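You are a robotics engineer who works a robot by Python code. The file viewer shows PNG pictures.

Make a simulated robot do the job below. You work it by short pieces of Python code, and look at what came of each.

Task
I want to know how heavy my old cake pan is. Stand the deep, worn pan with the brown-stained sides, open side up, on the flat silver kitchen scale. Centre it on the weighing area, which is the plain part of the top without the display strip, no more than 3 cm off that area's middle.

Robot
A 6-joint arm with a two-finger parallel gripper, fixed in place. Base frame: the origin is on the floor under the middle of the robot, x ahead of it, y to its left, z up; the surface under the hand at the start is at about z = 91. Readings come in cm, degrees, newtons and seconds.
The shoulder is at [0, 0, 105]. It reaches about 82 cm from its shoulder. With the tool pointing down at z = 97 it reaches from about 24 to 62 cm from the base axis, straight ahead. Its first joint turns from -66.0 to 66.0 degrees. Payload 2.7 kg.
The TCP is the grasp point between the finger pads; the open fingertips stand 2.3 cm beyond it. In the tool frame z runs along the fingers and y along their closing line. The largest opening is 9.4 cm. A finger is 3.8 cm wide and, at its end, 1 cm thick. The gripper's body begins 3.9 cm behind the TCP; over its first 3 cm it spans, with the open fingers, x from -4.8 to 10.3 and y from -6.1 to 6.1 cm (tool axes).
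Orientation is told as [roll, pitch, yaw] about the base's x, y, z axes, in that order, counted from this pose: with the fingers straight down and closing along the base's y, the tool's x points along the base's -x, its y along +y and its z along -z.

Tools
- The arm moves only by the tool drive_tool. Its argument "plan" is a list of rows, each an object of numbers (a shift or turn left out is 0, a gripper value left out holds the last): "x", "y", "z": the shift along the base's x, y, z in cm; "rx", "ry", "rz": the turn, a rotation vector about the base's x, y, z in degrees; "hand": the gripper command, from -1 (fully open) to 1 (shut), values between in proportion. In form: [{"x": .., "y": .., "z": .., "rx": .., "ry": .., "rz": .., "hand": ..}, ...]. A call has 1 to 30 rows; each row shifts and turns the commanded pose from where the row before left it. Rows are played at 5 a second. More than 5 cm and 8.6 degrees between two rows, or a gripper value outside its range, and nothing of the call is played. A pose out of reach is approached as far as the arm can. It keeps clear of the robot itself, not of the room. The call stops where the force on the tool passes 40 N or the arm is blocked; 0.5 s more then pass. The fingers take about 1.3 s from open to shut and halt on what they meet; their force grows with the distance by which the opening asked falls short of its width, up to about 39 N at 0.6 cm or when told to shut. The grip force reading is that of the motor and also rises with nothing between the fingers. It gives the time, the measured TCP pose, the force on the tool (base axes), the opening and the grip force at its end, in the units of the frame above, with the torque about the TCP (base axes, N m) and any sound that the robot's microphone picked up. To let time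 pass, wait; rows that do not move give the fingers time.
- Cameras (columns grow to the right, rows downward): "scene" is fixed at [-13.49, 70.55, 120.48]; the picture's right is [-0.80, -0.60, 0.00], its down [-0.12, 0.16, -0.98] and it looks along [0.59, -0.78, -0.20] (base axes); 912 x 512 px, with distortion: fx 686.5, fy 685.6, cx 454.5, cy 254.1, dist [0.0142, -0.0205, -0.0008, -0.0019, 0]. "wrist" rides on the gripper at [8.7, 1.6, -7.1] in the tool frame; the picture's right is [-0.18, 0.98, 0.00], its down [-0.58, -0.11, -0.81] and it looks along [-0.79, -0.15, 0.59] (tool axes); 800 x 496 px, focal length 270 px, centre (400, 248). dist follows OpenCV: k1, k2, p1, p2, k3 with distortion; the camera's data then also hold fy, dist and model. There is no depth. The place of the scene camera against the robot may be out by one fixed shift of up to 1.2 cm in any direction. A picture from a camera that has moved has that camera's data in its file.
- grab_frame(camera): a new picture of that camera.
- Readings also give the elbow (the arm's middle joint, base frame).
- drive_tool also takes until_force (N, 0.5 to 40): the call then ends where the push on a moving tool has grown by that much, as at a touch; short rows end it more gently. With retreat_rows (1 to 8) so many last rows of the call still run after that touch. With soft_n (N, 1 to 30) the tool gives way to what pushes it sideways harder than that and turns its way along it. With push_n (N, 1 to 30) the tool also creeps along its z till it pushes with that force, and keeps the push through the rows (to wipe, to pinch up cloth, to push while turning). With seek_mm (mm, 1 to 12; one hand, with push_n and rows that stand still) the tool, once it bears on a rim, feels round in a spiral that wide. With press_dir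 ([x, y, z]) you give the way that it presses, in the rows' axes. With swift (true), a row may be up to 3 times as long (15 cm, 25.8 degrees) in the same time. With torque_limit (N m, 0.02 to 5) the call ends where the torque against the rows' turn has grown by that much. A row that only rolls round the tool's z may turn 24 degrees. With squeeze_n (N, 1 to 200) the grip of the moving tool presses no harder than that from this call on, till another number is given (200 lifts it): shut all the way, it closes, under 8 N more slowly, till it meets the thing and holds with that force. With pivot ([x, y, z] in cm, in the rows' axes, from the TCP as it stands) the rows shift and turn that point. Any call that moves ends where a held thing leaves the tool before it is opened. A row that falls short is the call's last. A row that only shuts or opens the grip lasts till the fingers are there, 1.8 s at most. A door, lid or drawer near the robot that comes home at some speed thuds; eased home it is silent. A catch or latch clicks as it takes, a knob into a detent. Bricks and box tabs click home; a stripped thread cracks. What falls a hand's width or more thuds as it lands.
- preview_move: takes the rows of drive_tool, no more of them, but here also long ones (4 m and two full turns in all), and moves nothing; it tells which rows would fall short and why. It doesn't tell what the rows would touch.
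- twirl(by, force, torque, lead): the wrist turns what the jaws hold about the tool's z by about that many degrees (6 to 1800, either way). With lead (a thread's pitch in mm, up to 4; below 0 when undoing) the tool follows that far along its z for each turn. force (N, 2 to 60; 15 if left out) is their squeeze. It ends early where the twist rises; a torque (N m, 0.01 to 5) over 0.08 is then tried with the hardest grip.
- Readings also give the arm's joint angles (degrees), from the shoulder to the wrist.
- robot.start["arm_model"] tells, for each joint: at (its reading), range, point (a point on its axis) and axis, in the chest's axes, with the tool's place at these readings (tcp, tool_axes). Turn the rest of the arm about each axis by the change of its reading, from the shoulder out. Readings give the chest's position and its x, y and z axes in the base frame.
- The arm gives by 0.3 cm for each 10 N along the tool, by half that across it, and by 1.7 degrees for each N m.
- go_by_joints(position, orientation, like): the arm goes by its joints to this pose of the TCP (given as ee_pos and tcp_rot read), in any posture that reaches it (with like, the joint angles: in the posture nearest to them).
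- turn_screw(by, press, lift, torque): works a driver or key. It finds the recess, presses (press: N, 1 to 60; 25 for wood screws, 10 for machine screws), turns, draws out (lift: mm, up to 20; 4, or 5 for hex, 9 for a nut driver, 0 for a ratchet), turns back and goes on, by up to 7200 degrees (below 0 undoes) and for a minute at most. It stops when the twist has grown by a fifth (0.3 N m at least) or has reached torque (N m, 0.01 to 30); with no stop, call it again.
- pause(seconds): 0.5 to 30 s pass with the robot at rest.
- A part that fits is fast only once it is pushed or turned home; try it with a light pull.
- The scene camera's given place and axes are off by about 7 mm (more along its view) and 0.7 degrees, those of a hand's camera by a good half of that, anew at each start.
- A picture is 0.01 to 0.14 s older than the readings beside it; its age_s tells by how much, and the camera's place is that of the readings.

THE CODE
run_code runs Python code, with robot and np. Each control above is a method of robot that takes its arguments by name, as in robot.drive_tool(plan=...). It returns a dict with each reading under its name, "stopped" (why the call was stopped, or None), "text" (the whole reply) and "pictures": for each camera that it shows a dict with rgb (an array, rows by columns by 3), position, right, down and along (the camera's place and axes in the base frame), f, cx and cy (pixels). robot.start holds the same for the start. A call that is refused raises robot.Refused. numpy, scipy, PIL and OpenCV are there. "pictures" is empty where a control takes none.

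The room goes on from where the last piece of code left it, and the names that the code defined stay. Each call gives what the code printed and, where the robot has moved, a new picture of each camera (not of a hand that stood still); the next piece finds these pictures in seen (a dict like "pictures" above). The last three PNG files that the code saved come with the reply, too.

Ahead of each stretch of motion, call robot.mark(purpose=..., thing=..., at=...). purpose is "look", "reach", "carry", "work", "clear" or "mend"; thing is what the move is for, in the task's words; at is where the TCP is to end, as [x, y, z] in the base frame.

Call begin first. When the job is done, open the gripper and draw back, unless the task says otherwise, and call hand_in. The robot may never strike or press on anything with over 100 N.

Request:
begin()

```text
The code runs in /workdir/runs/start0.
t: 0.0
ee_pos: [32.73, 18.28, 115.52]
tcp_rot: [0.1, -0.1, 0.0]
force: [0.4, -0.3, 0.0]
torque: [0.0, 0.01, -0.03]
grip_width: 9.4
grip_force: 0.0
joint angles: [-36.5, 4.4, 0.0, 97.7, 0.0, 77.8, 36.5]
elbow: [4.2, 3.06, 136.97]
chest position: [0.01, 0.04, 104.96]
chest axes: [[1.0, 0.0004, 0.0], [-0.0004, 1.0, 0.0], [0.0, 0.0, 1.0]]
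at 0 s; pictures: scene, wrist
```

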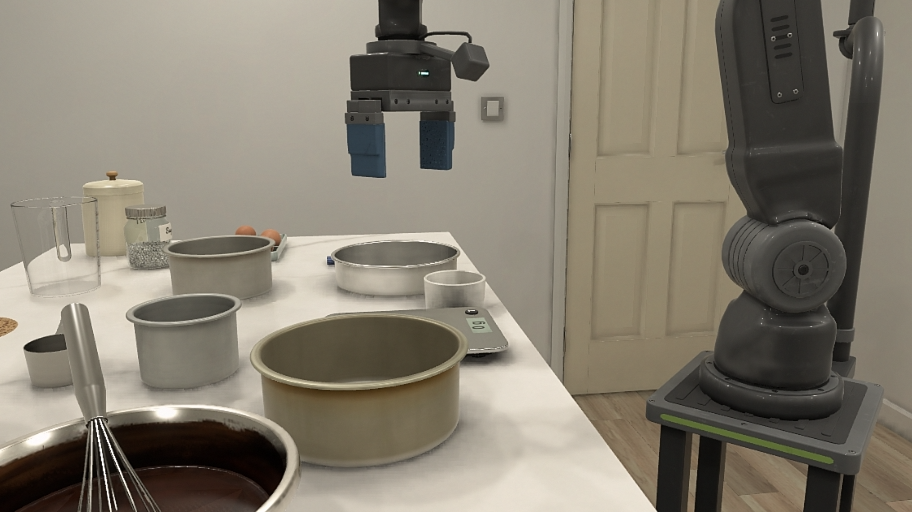

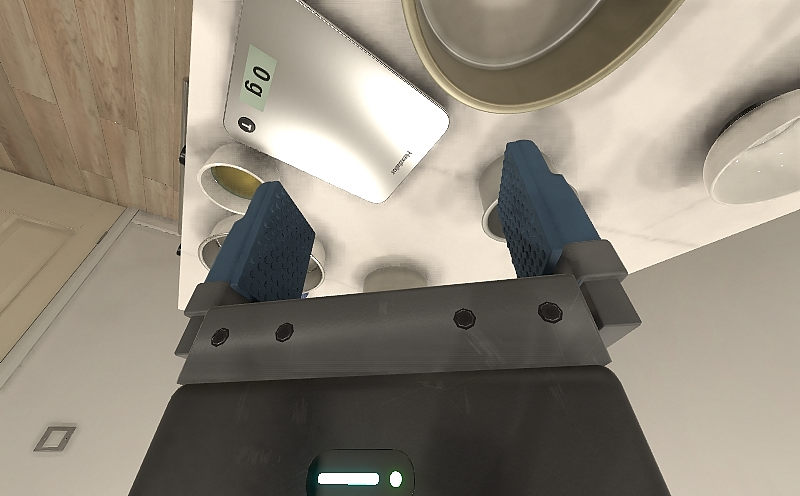

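```python
import numpy as np, cv2
from PIL import Image
s=robot.start
print({k:v for k,v in s.items() if k not in('pictures','text')})
for n,p in s['pictures'].items():
    print(n,{k:v for k,v in p.items() if k!='rgb'})
sc=s['pictures']['scene'];wr=s['pictures']['wrist']
Image.fromarray(sc['rgb'][190:490,200:560]).resize((1440,1200),Image.LANCZOS).save('a.png')
Image.fromarray(wr['rgb'][0:330,150:800]).resize((1625,825),Image.LANCZOS).save('b.png')
Image.fromarray(sc['rgb'][150:512,0:360]).resize((1080,1086),Image.LANCZOS).save('c.png')
```

```text
{'stopped': None, 't': 0.0, 'ee_pos': [32.73, 18.28, 115.52], 'tcp_rot': [0.1, -0.1, 0.0], 'force': [0.4, -0.3, 0.0], 'torque': [0.0, 0.01, -0.03], 'grip_width': 9.4, 'grip_force': 0.0, 'joint angles': [-36.5, 4.4, 0.0, 97.7, 0.0, 77.8, 36.5], 'elbow': [4.2, 3.06, 136.97], 'chest position': [0.01, 0.04, 104.96], 'chest axes': [[1.0, 0.0004, 0.0], [-0.0004, 1.0, 0.0], [0.0, 0.0, 1.0]], 'arm_model': {'at': [-36.5, 4.42, 0.0, 97.7, 0.05, 77.79, 36.49], 'range': [[-64.0, 64.0], [-84.0, 118.0], [0.0, 0.0], [2.0, 147.0], [-164.0, 164.0], [-115.0, 115.0], [-172.0, 172.0]], 'point': [[0.0, 0.0, -11.7], [0.0, 0.0, 0.0], [0.59, 0.44, 9.57], [4.24, 3.14, 31.69], [12.77, 9.45, 32.3], [32.76, 18.19, 27.73], [32.77, 18.2, 21.23]], 'axis': [[0.0, 0.0, -1.0], [-0.5948, 0.8039, 0.0], [0.0, 0.0, 0.0], [-0.5948, 0.8039, 0.0], [0.786, 0.5816, -0.2099], [-0.5947, 0.804, 0.0008], [0.0009, 0.0017, -1.0]], 'slides': [False, False, False, False, False, False, False], 'tcp': [32.77, 18.22, 10.53], 'tool_axes': [[-1.0, 0.0001, -0.0009], [0.0001, 1.0, 0.0017], [0.0009, 0.0017, -1.0]]}}
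scene {'position': array([-13.49,  70.55, 120.48]), 'right': array([-0.7988, -0.6016,  0.    ]), 'down': array([-0.1229,  0.1631, -0.9789]), 'along': array([ 0.589 , -0.7819, -0.2042]), 'f': 686.5, 'cx': 454.5, 'cy': 254.1, 'fy': 685.6, 'dist': array([ 0.0142, -0.0205, -0.0008, -0.0019,  0.    ]), 'model': 'radial', 'age_s': 0.082}
wrist {'position': array([ 24.  ,  19.88, 122.64]), 'right': array([0.1846, 0.9829, 0.0015]), 'down': array([ 0.5803, -0.1103,  0.8069]), 'along': array([ 0.7932, -0.148 , -0.5907]), 'f': 270.4, 'cx': 400.0, 'cy': 248.0, 'age_s': 0.036}
at 0 s; pictures: a.png, b.png, c.png
```

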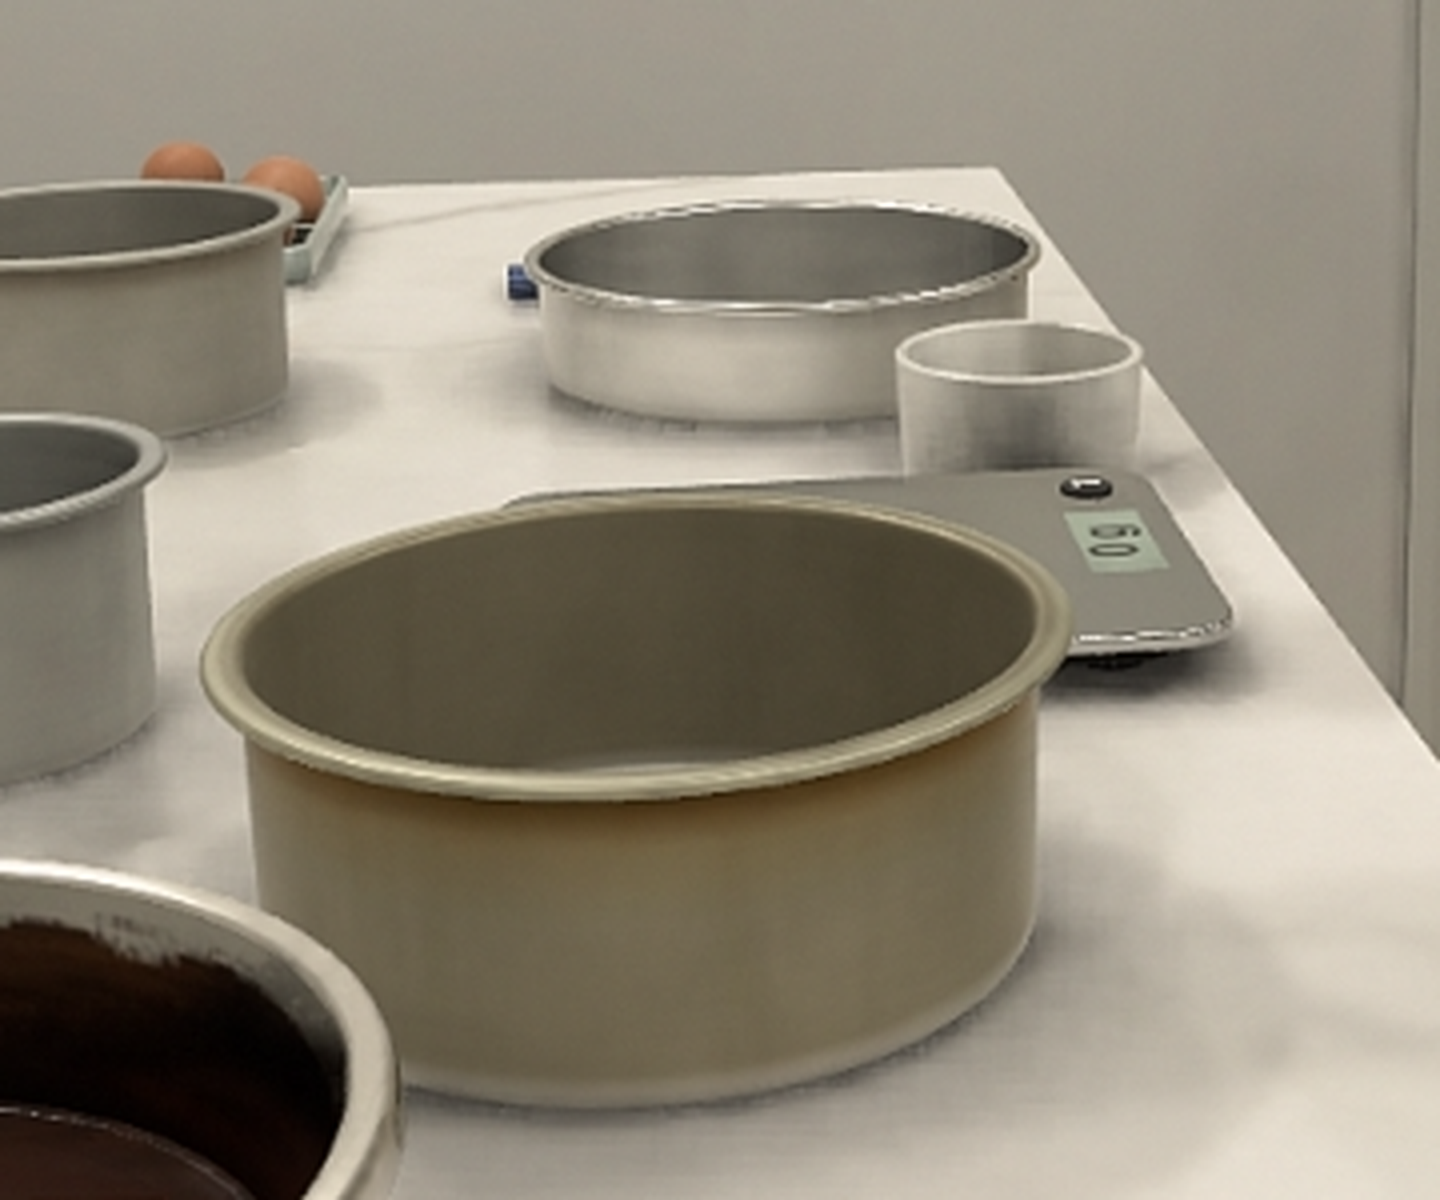

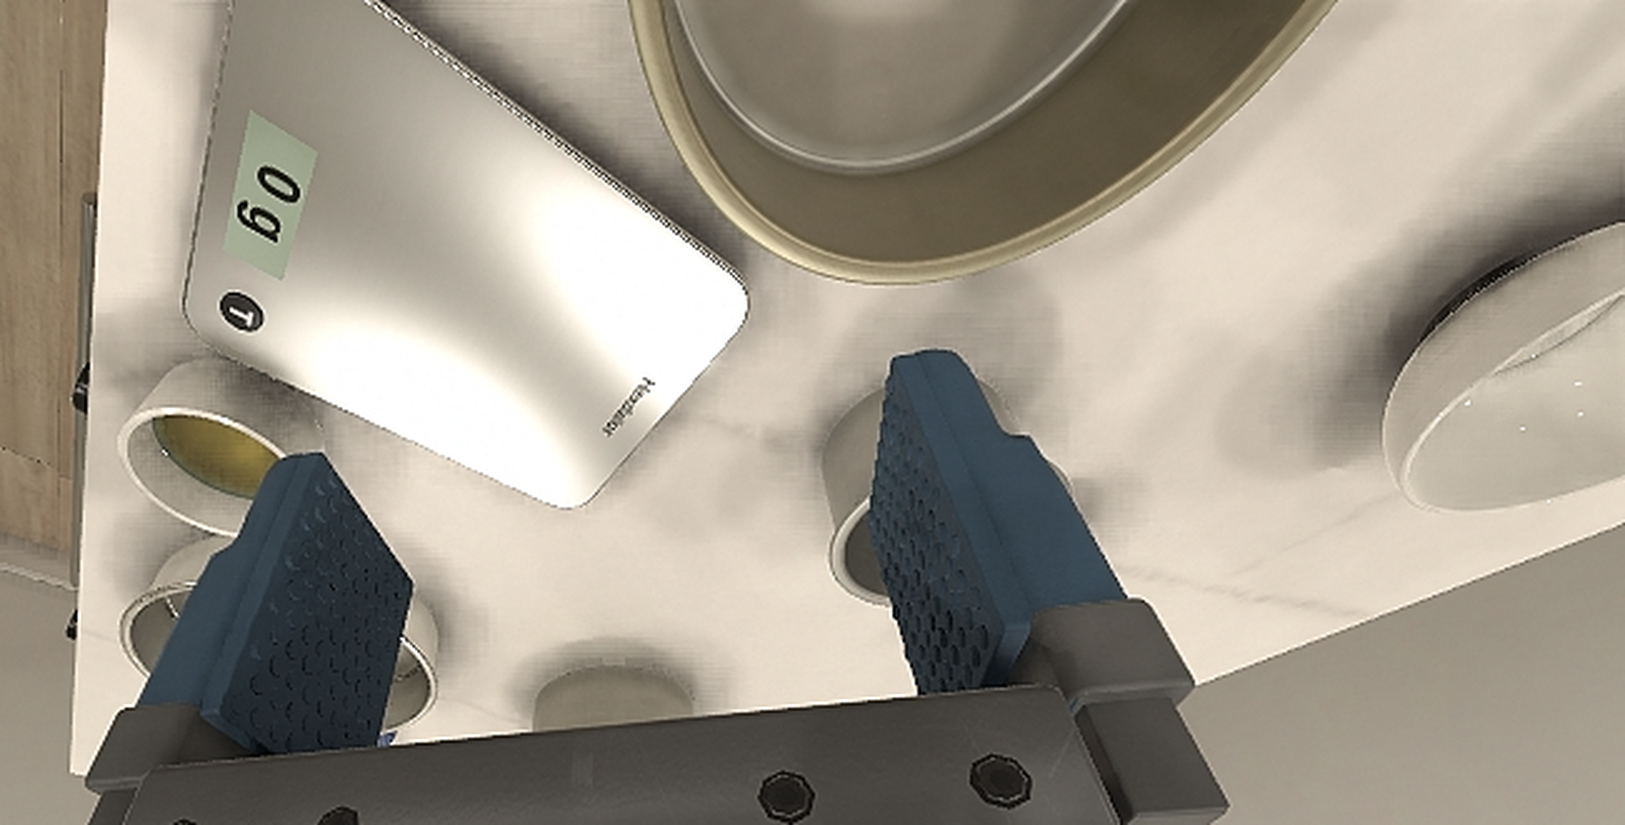

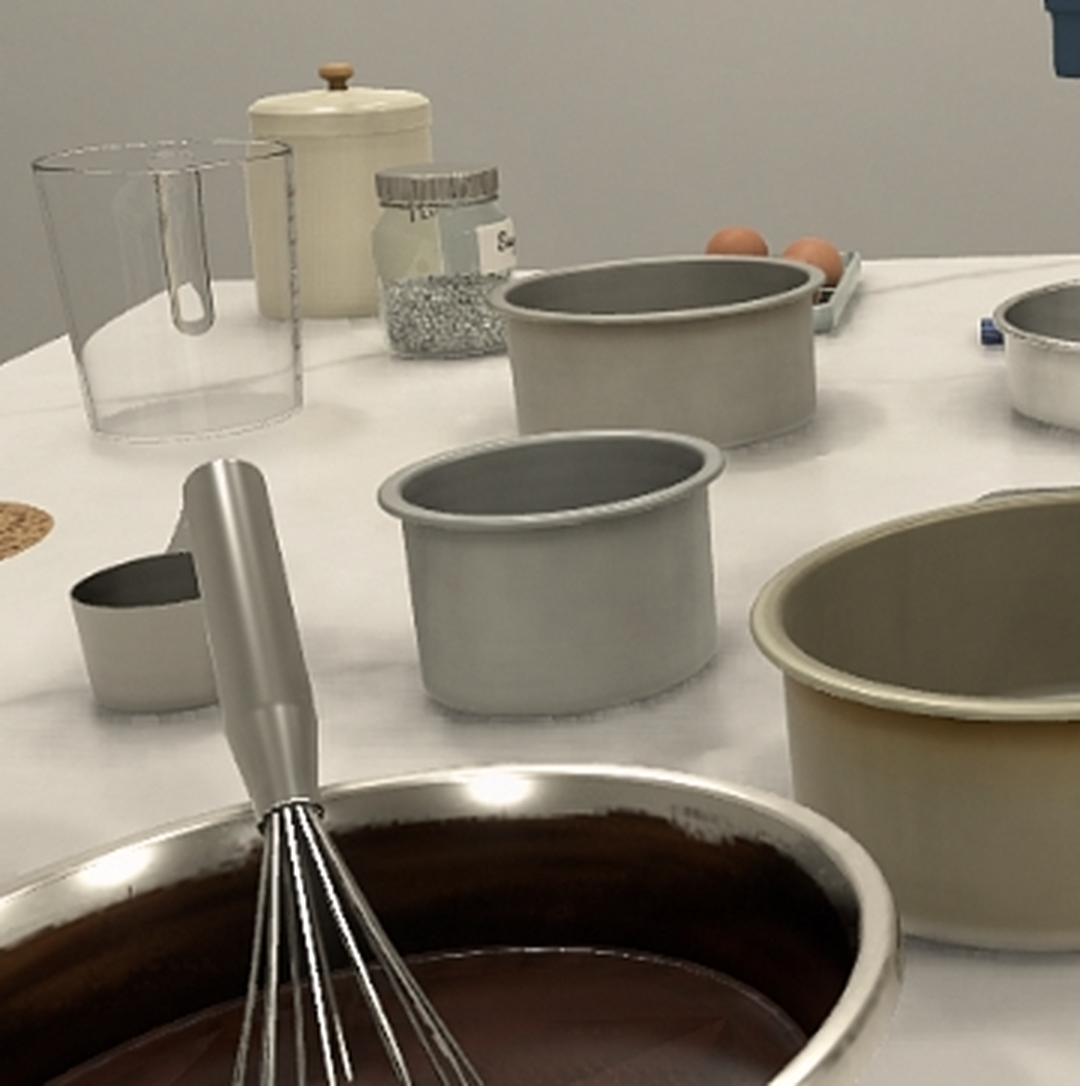

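```python
from scipy.optimize import least_squares
def ray(c,u,v):
    if 'dist' in c:
        K=np.array([[c['f'],0,c['cx']],[0,c['fy'],c['cy']],[0,0,1]])
        x,y=cv2.undistortPoints(np.array([[[u,v]]],float),K,np.array(c['dist']))[0,0]
    else:
        x,y=(u-c['cx'])/c['f'],(v-c['cy'])/c['f']
    return np.array(c['along'])+x*np.array(c['right'])+y*np.array(c['down'])
def onz(c,u,v,z):
    d=ray(c,u,v);p=np.array(c['position']);return p+d*(z-p[2])/d[2]
def proj(c,P):
    P=np.atleast_2d(P)-np.array(c['position'])
    Q=np.c_[P@c['right'],P@c['down'],P@c['along']]
    if 'dist' in c:
        K=np.array([[c['f'],0,c['cx']],[0,c['fy'],c['cy']],[0,0,1]])
        return cv2.projectPoints(Q,np.zeros(3),np.zeros(3),K,np.array(c['dist']))[0][:,0]
    return np.c_[Q[:,0]/Q[:,2]*c['f']+c['cx'],Q[:,1]/Q[:,2]*c['f']+c['cy']]
A=lambda u,v:(200+(u+.5)/4-.5,190+(v+.5)/4-.5)
B=lambda u,v:(150+(u+.5)/2.5-.5,(v+.5)/2.5-.5)
rs=[A(*p) for p in [(200,668),(240,730),(400,785),(600,801),(800,778),(1000,710),(1074,620),(1030,555),(900,512),(720,494),(500,508),(300,578)]]
rw=[B(*p) for p in [(628,0),(650,100),(700,195),(800,266),(900,285),(1000,270),(1100,222),(1200,150),(1338,0)]]
def fitc(P):
    P=np.array(P)[:,:2]
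    r=least_squares(lambda q:np.linalg.norm(P-q[:2],axis=1)-q[2],[*P.mean(0),9]);return r.x.round(2),np.abs(r.fun).max().round(2)
for z in (97,98,99,100,101):
    print(z,fitc([onz(sc,*p,z) for p in rs]),fitc([onz(wr,*p,z) for p in rw]))
bs=[A(*p) for p in [(410,1090),(500,1103),(600,1108),(700,1102),(800,1083),(900,1052),(1000,990),(1030,945)]]
print('bottom',fitc([onz(sc,*p,91) for p in bs]))
for z in (92,93,94):
    print(z)
    print(' wrist',[onz(wr,*B(*p),z)[:2].round(1).tolist() for p in [(234,0),(187,300),(215,350),(550,505),(595,497),(742,325),(735,272),(372,0),(241,312),(250,110),(318,151),(284,281),(222,246)]])
    print(' scene',[onz(sc,*A(*p),z)[:2].round(1).tolist() for p in [(1085,486),(1063,513),(1138,510),(1171,568),(1090,572),(1080,641),(1200,632),(1232,615),(1150,482),(1120,469),(540,493)]])
def topview(c,z,x0=15,x1=65,y0=-25,y1=40,k=16):
    xs=np.arange(x1,x0,-1/k);ys=np.arange(y1,y0,-1/k)
    X,Y=np.meshgrid(xs,ys,indexing='ij')
    P=np.c_[X.ravel(),Y.ravel(),np.full(X.size,z)]
    uv=proj(c,P).astype(np.float32)
    uv[((P-c['position'])@c['along'])<1]=-10
    im=cv2.remap(c['rgb'],uv[:,0].reshape(X.shape),uv[:,1].reshape(X.shape),cv2.INTER_CUBIC)
    for x in range(int(np.ceil(x0/5)*5),x1,5):
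        r=int((x1-x)*k);cv2.line(im,(0,r),(20,r),(255,0,0),1);cv2.putText(im,str(x),(22,r+4),0,.45,(255,0,0))
        for y in range(int(np.ceil(y0/5)*5),y1,5):
            cv2.circle(im,(int((y1-y)*k),r),2,(255,0,0),-1)
    for y in range(int(np.ceil(y0/5)*5),y1,5):
        cv2.putText(im,str(y),(int((y1-y)*k)-8,14),0,.45,(255,0,0))
    return im
Image.fromarray(topview(wr,93)).save('a.png');Image.fromarray(topview(sc,93)).save('b.png')
```

```text
97 (array([34.26, 22.8 , 11.15]), np.float64(0.65)) (array([28.82, 29.41, 10.41]), np.float64(0.13))
98 (array([32.23, 24.83, 10.68]), np.float64(0.62)) (array([28.63, 29.04, 10.  ]), np.float64(0.12))
99 (array([30.19, 26.87, 10.2 ]), np.float64(0.6)) (array([28.44, 28.67,  9.59]), np.float64(0.12))
100 (array([28.16, 28.9 ,  9.73]), np.float64(0.57)) (array([28.25, 28.3 ,  9.19]), np.float64(0.11))
101 (array([26.13, 30.94,  9.25]), np.float64(0.54)) (array([28.07, 27.93,  8.78]), np.float64(0.11))
bottom (array([31.49, 25.9 ,  9.55]), np.float64(0.05))
92
 wrist [[27.5, 5.7], [36.5, -3.2], [39.0, -3.6], [52.3, 9.8], [52.2, 12.7], [42.5, 22.1], [39.9, 21.9], [28.4, 10.3], [37.5, -1.1], [30.4, 4.3], [32.1, 6.1], [36.5, 1.8], [34.7, 0.0]]
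 scene [[42.3, -7.5], [41.0, -4.3], [39.1, -6.2], [34.5, -1.5], [36.4, 0.4], [32.8, 6.0], [30.3, 3.2], [30.4, 1.2], [40.7, -9.3], [42.6, -10.1], [57.5, 5.0]]
93
 wrist [[27.4, 6.2], [36.1, -2.4], [38.5, -2.8], [51.4, 10.2], [51.2, 13.0], [41.9, 22.1], [39.4, 21.9], [28.3, 10.6], [37.1, -0.4], [30.2, 4.8], [31.9, 6.5], [36.1, 2.4], [34.3, 0.7]]
 scene [[40.4, -4.7], [39.1, -1.7], [37.2, -3.5], [32.8, 1.0], [34.7, 2.9], [31.2, 8.3], [28.8, 5.5], [28.9, 3.7], [38.8, -6.5], [40.6, -7.2], [55.0, 7.3]]
94
 wrist [[27.3, 6.6], [35.7, -1.7], [38.0, -2.1], [50.4, 10.5], [50.3, 13.2], [41.3, 22.0], [38.9, 21.8], [28.1, 10.9], [36.6, 0.3], [30.0, 5.3], [31.6, 7.0], [35.7, 2.9], [34.0, 1.3]]
 scene [[38.4, -2.0], [37.2, 0.9], [35.4, -0.8], [31.2, 3.6], [32.9, 5.4], [29.5, 10.6], [27.3, 7.9], [27.3, 6.1], [36.9, -3.7], [38.6, -4.4], [52.5, 9.6]]
at 0 s; pictures: a.png, b.png
```

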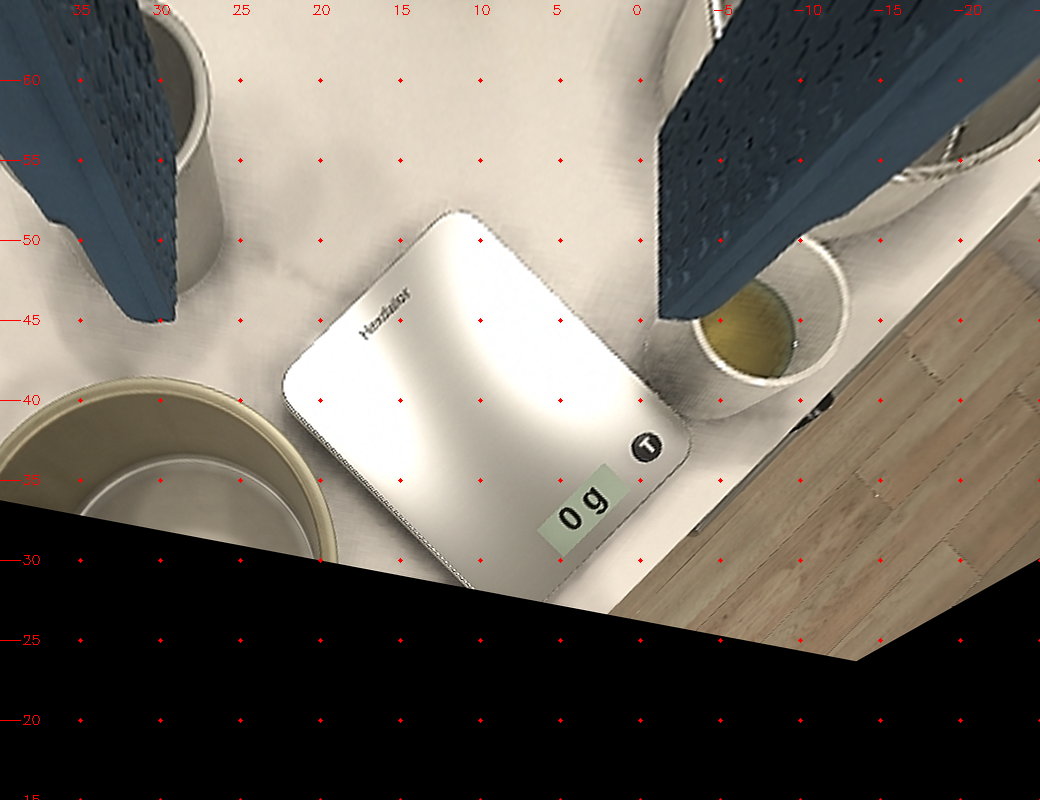

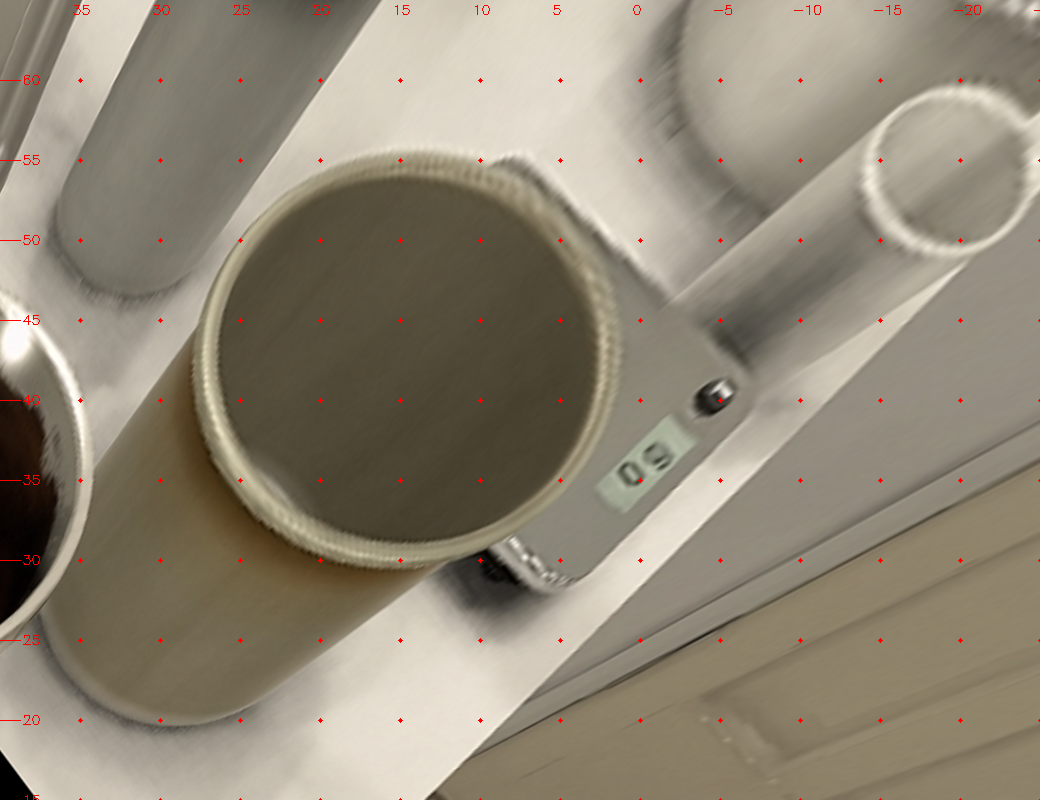

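```python
T=np.array(s['ee_pos'])
pts=np.array([T+[dx,dy,-2.3] for dx in(-1.9,1.9) for dy in(-5.7,-4.7,4.7,5.7)])
def overlay(c,pts,box,k,fn,rad=2):
    u0,v0,u1,v1=box
    im=np.array(Image.fromarray(c['rgb'][v0:v1,u0:u1]).resize((int((u1-u0)*k),int((v1-v0)*k)),Image.LANCZOS))
    if pts is not None:
      for u,v in proj(c,pts):
        if abs(u)<5000 and abs(v)<5000: cv2.circle(im,(int(round((u-u0+.5)*k-.5)),int(round((v-v0+.5)*k-.5))),rad,(255,0,0),-1)
    Image.fromarray(im).save(fn)
overlay(sc,pts,(330,80,490,200),8,'a.png',3)
overlay(wr,pts,(150,100,650,400),3,'b.png',3)
overlay(sc,np.array([[0,0,z] for z in range(80,110,5)]),(620,190,912,480),3,'c.png',3)
```

```text
at 0 s; pictures: a.png, b.png, c.png
```

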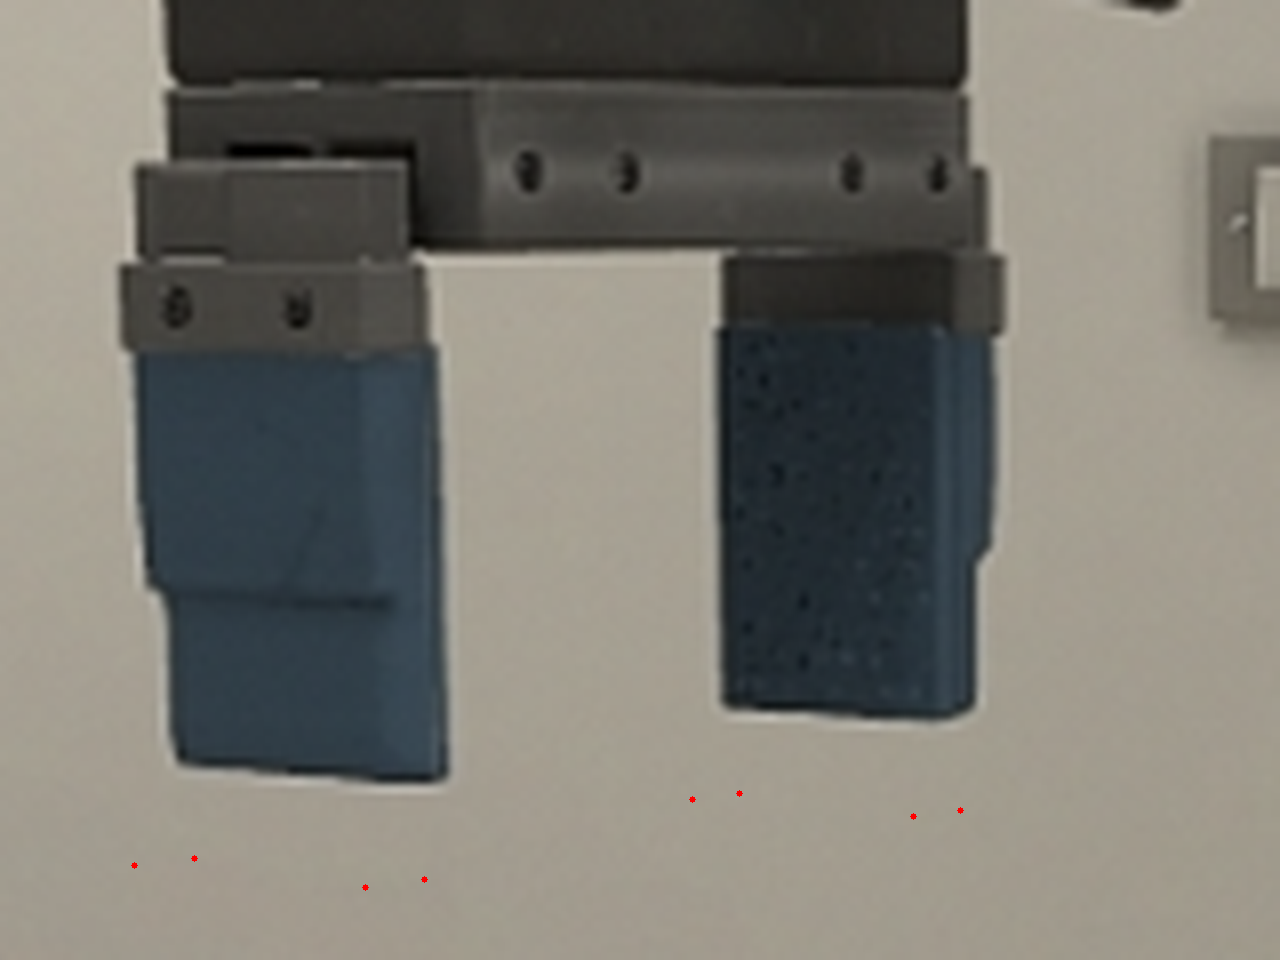

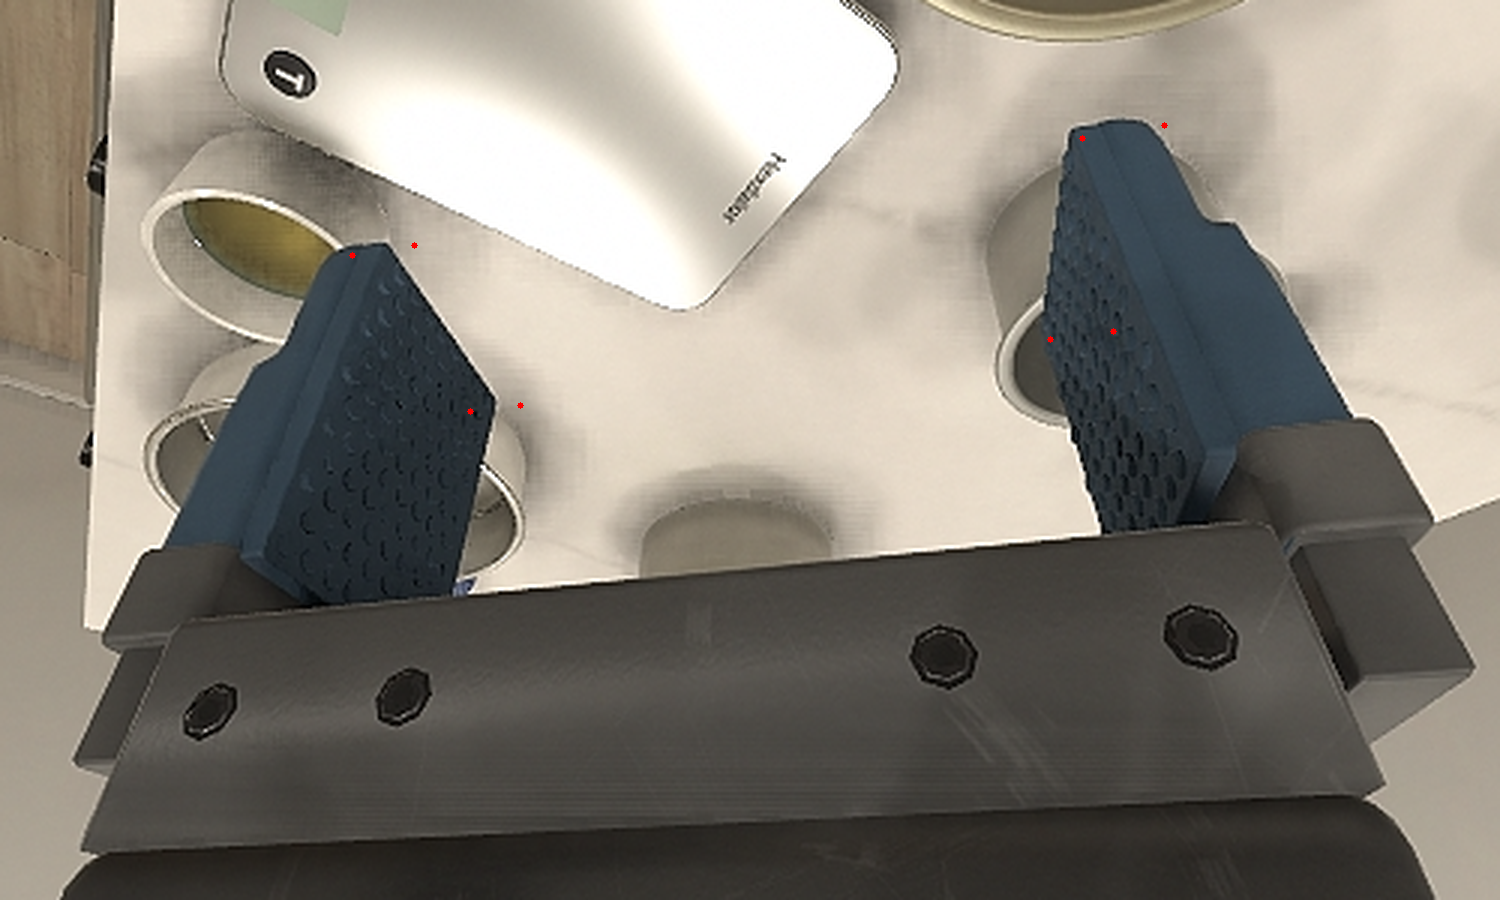

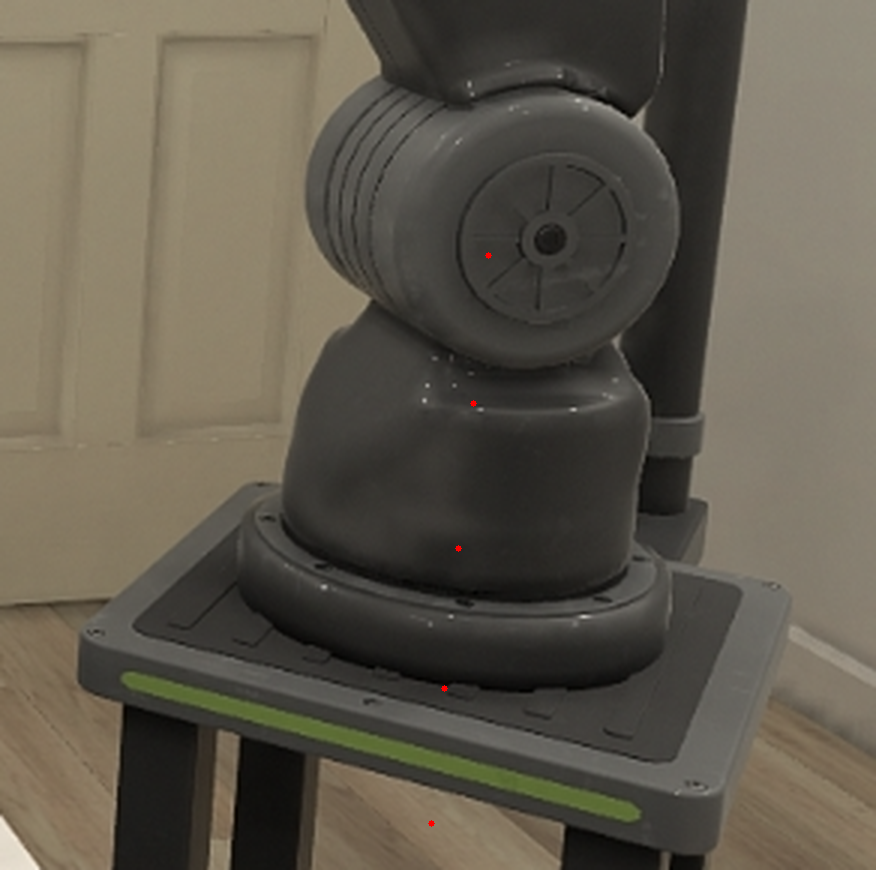

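```python
def rows(d,n,rz=0,h0=None,h1=None,rx=0,ry=0):
    t=np.linspace(0,1,n+1);e=t*t*(3-2*t);w=np.diff(e);out=[]
    for i in range(n):
        r=dict(x=float(d[0]*w[i]),y=float(d[1]*w[i]),z=float(d[2]*w[i]),rx=float(rx*w[i]),ry=float(ry*w[i]),rz=float(rz*w[i]))
        if h1 is not None: r['hand']=float(h0+(h1-h0)*min(1,(i+1)/(n*.7)))
        out.append(r)
    return out
goal=np.array([28.5,19.4,104.0])
plan=rows(goal-T,7,h0=-1,h1=0.05)
print(robot.preview_move(plan=plan+[dict(z=-7.3),dict(z=7),dict(x=8,y=-16.5,rz=-25),dict(z=-5)])['text'])
robot.mark(purpose='reach',thing='deep, worn pan with the brown-stained sides',at=[28.5,19.4,96.7])
r1=robot.drive_tool(plan=plan);print(r1['text'])
```

```text
every row is in reach
t: 1.8
ee_pos: [28.53, 19.39, 103.95]
tcp_rot: [0.0, 0.0, 0.0]
force: [-0.8, 0.3, 0.6]
torque: [-0.02, 0.02, 0.0]
grip_width: 4.47
grip_force: 0.0
joint angles: [-42.3, 5.7, 0.0, 117.9, 0.0, 56.4, 42.4]
elbow: [4.5, 4.06, 136.52]
joints allow a turn about the tool's z of: [130.0, -210.0]
chest position: [0.01, 0.04, 104.96]
chest axes: [[1.0, 0.0, 0.0], [0.0, 1.0, 0.0], [0.0, 0.0, 1.0]]
at 2 s; pictures: scene, wrist
```

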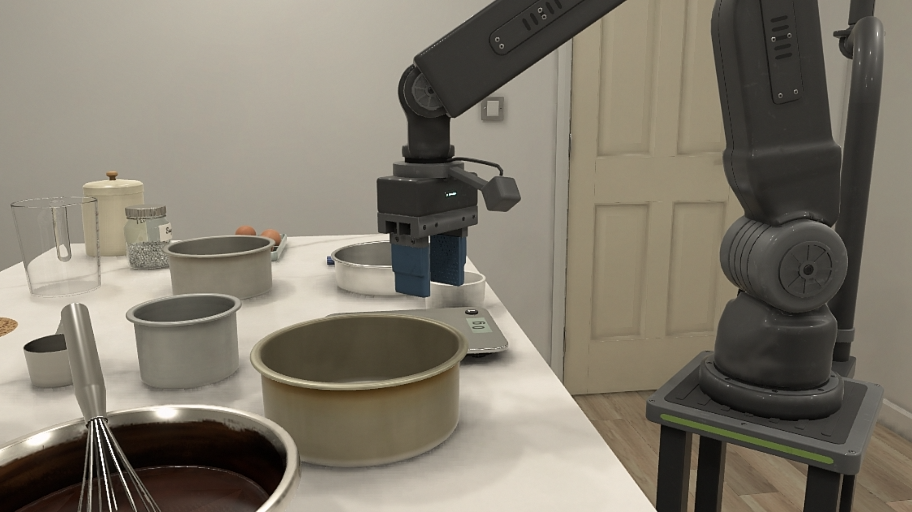

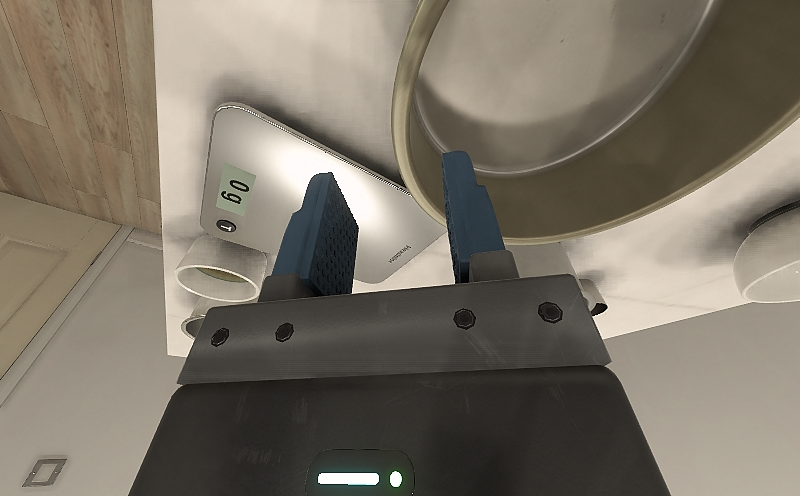

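```python
sc1=seen['scene'];wr1=seen['wrist']
overlay(wr1,None,(380,0,800,280),4,'a.png')
overlay(wr1,None,(160,80,460,320),5,'b.png')
T1=np.array(r1['ee_pos'])
pts1=np.array([T1+[dx,dy,-2.3] for dx in(-1.9,1.9) for dy in(-3.23,-2.23,2.23,3.23)])
overlay(sc1,pts1,(360,210,520,330),8,'c.png',3)
```

```text
at 2 s; pictures: a.png, b.png, c.png
```

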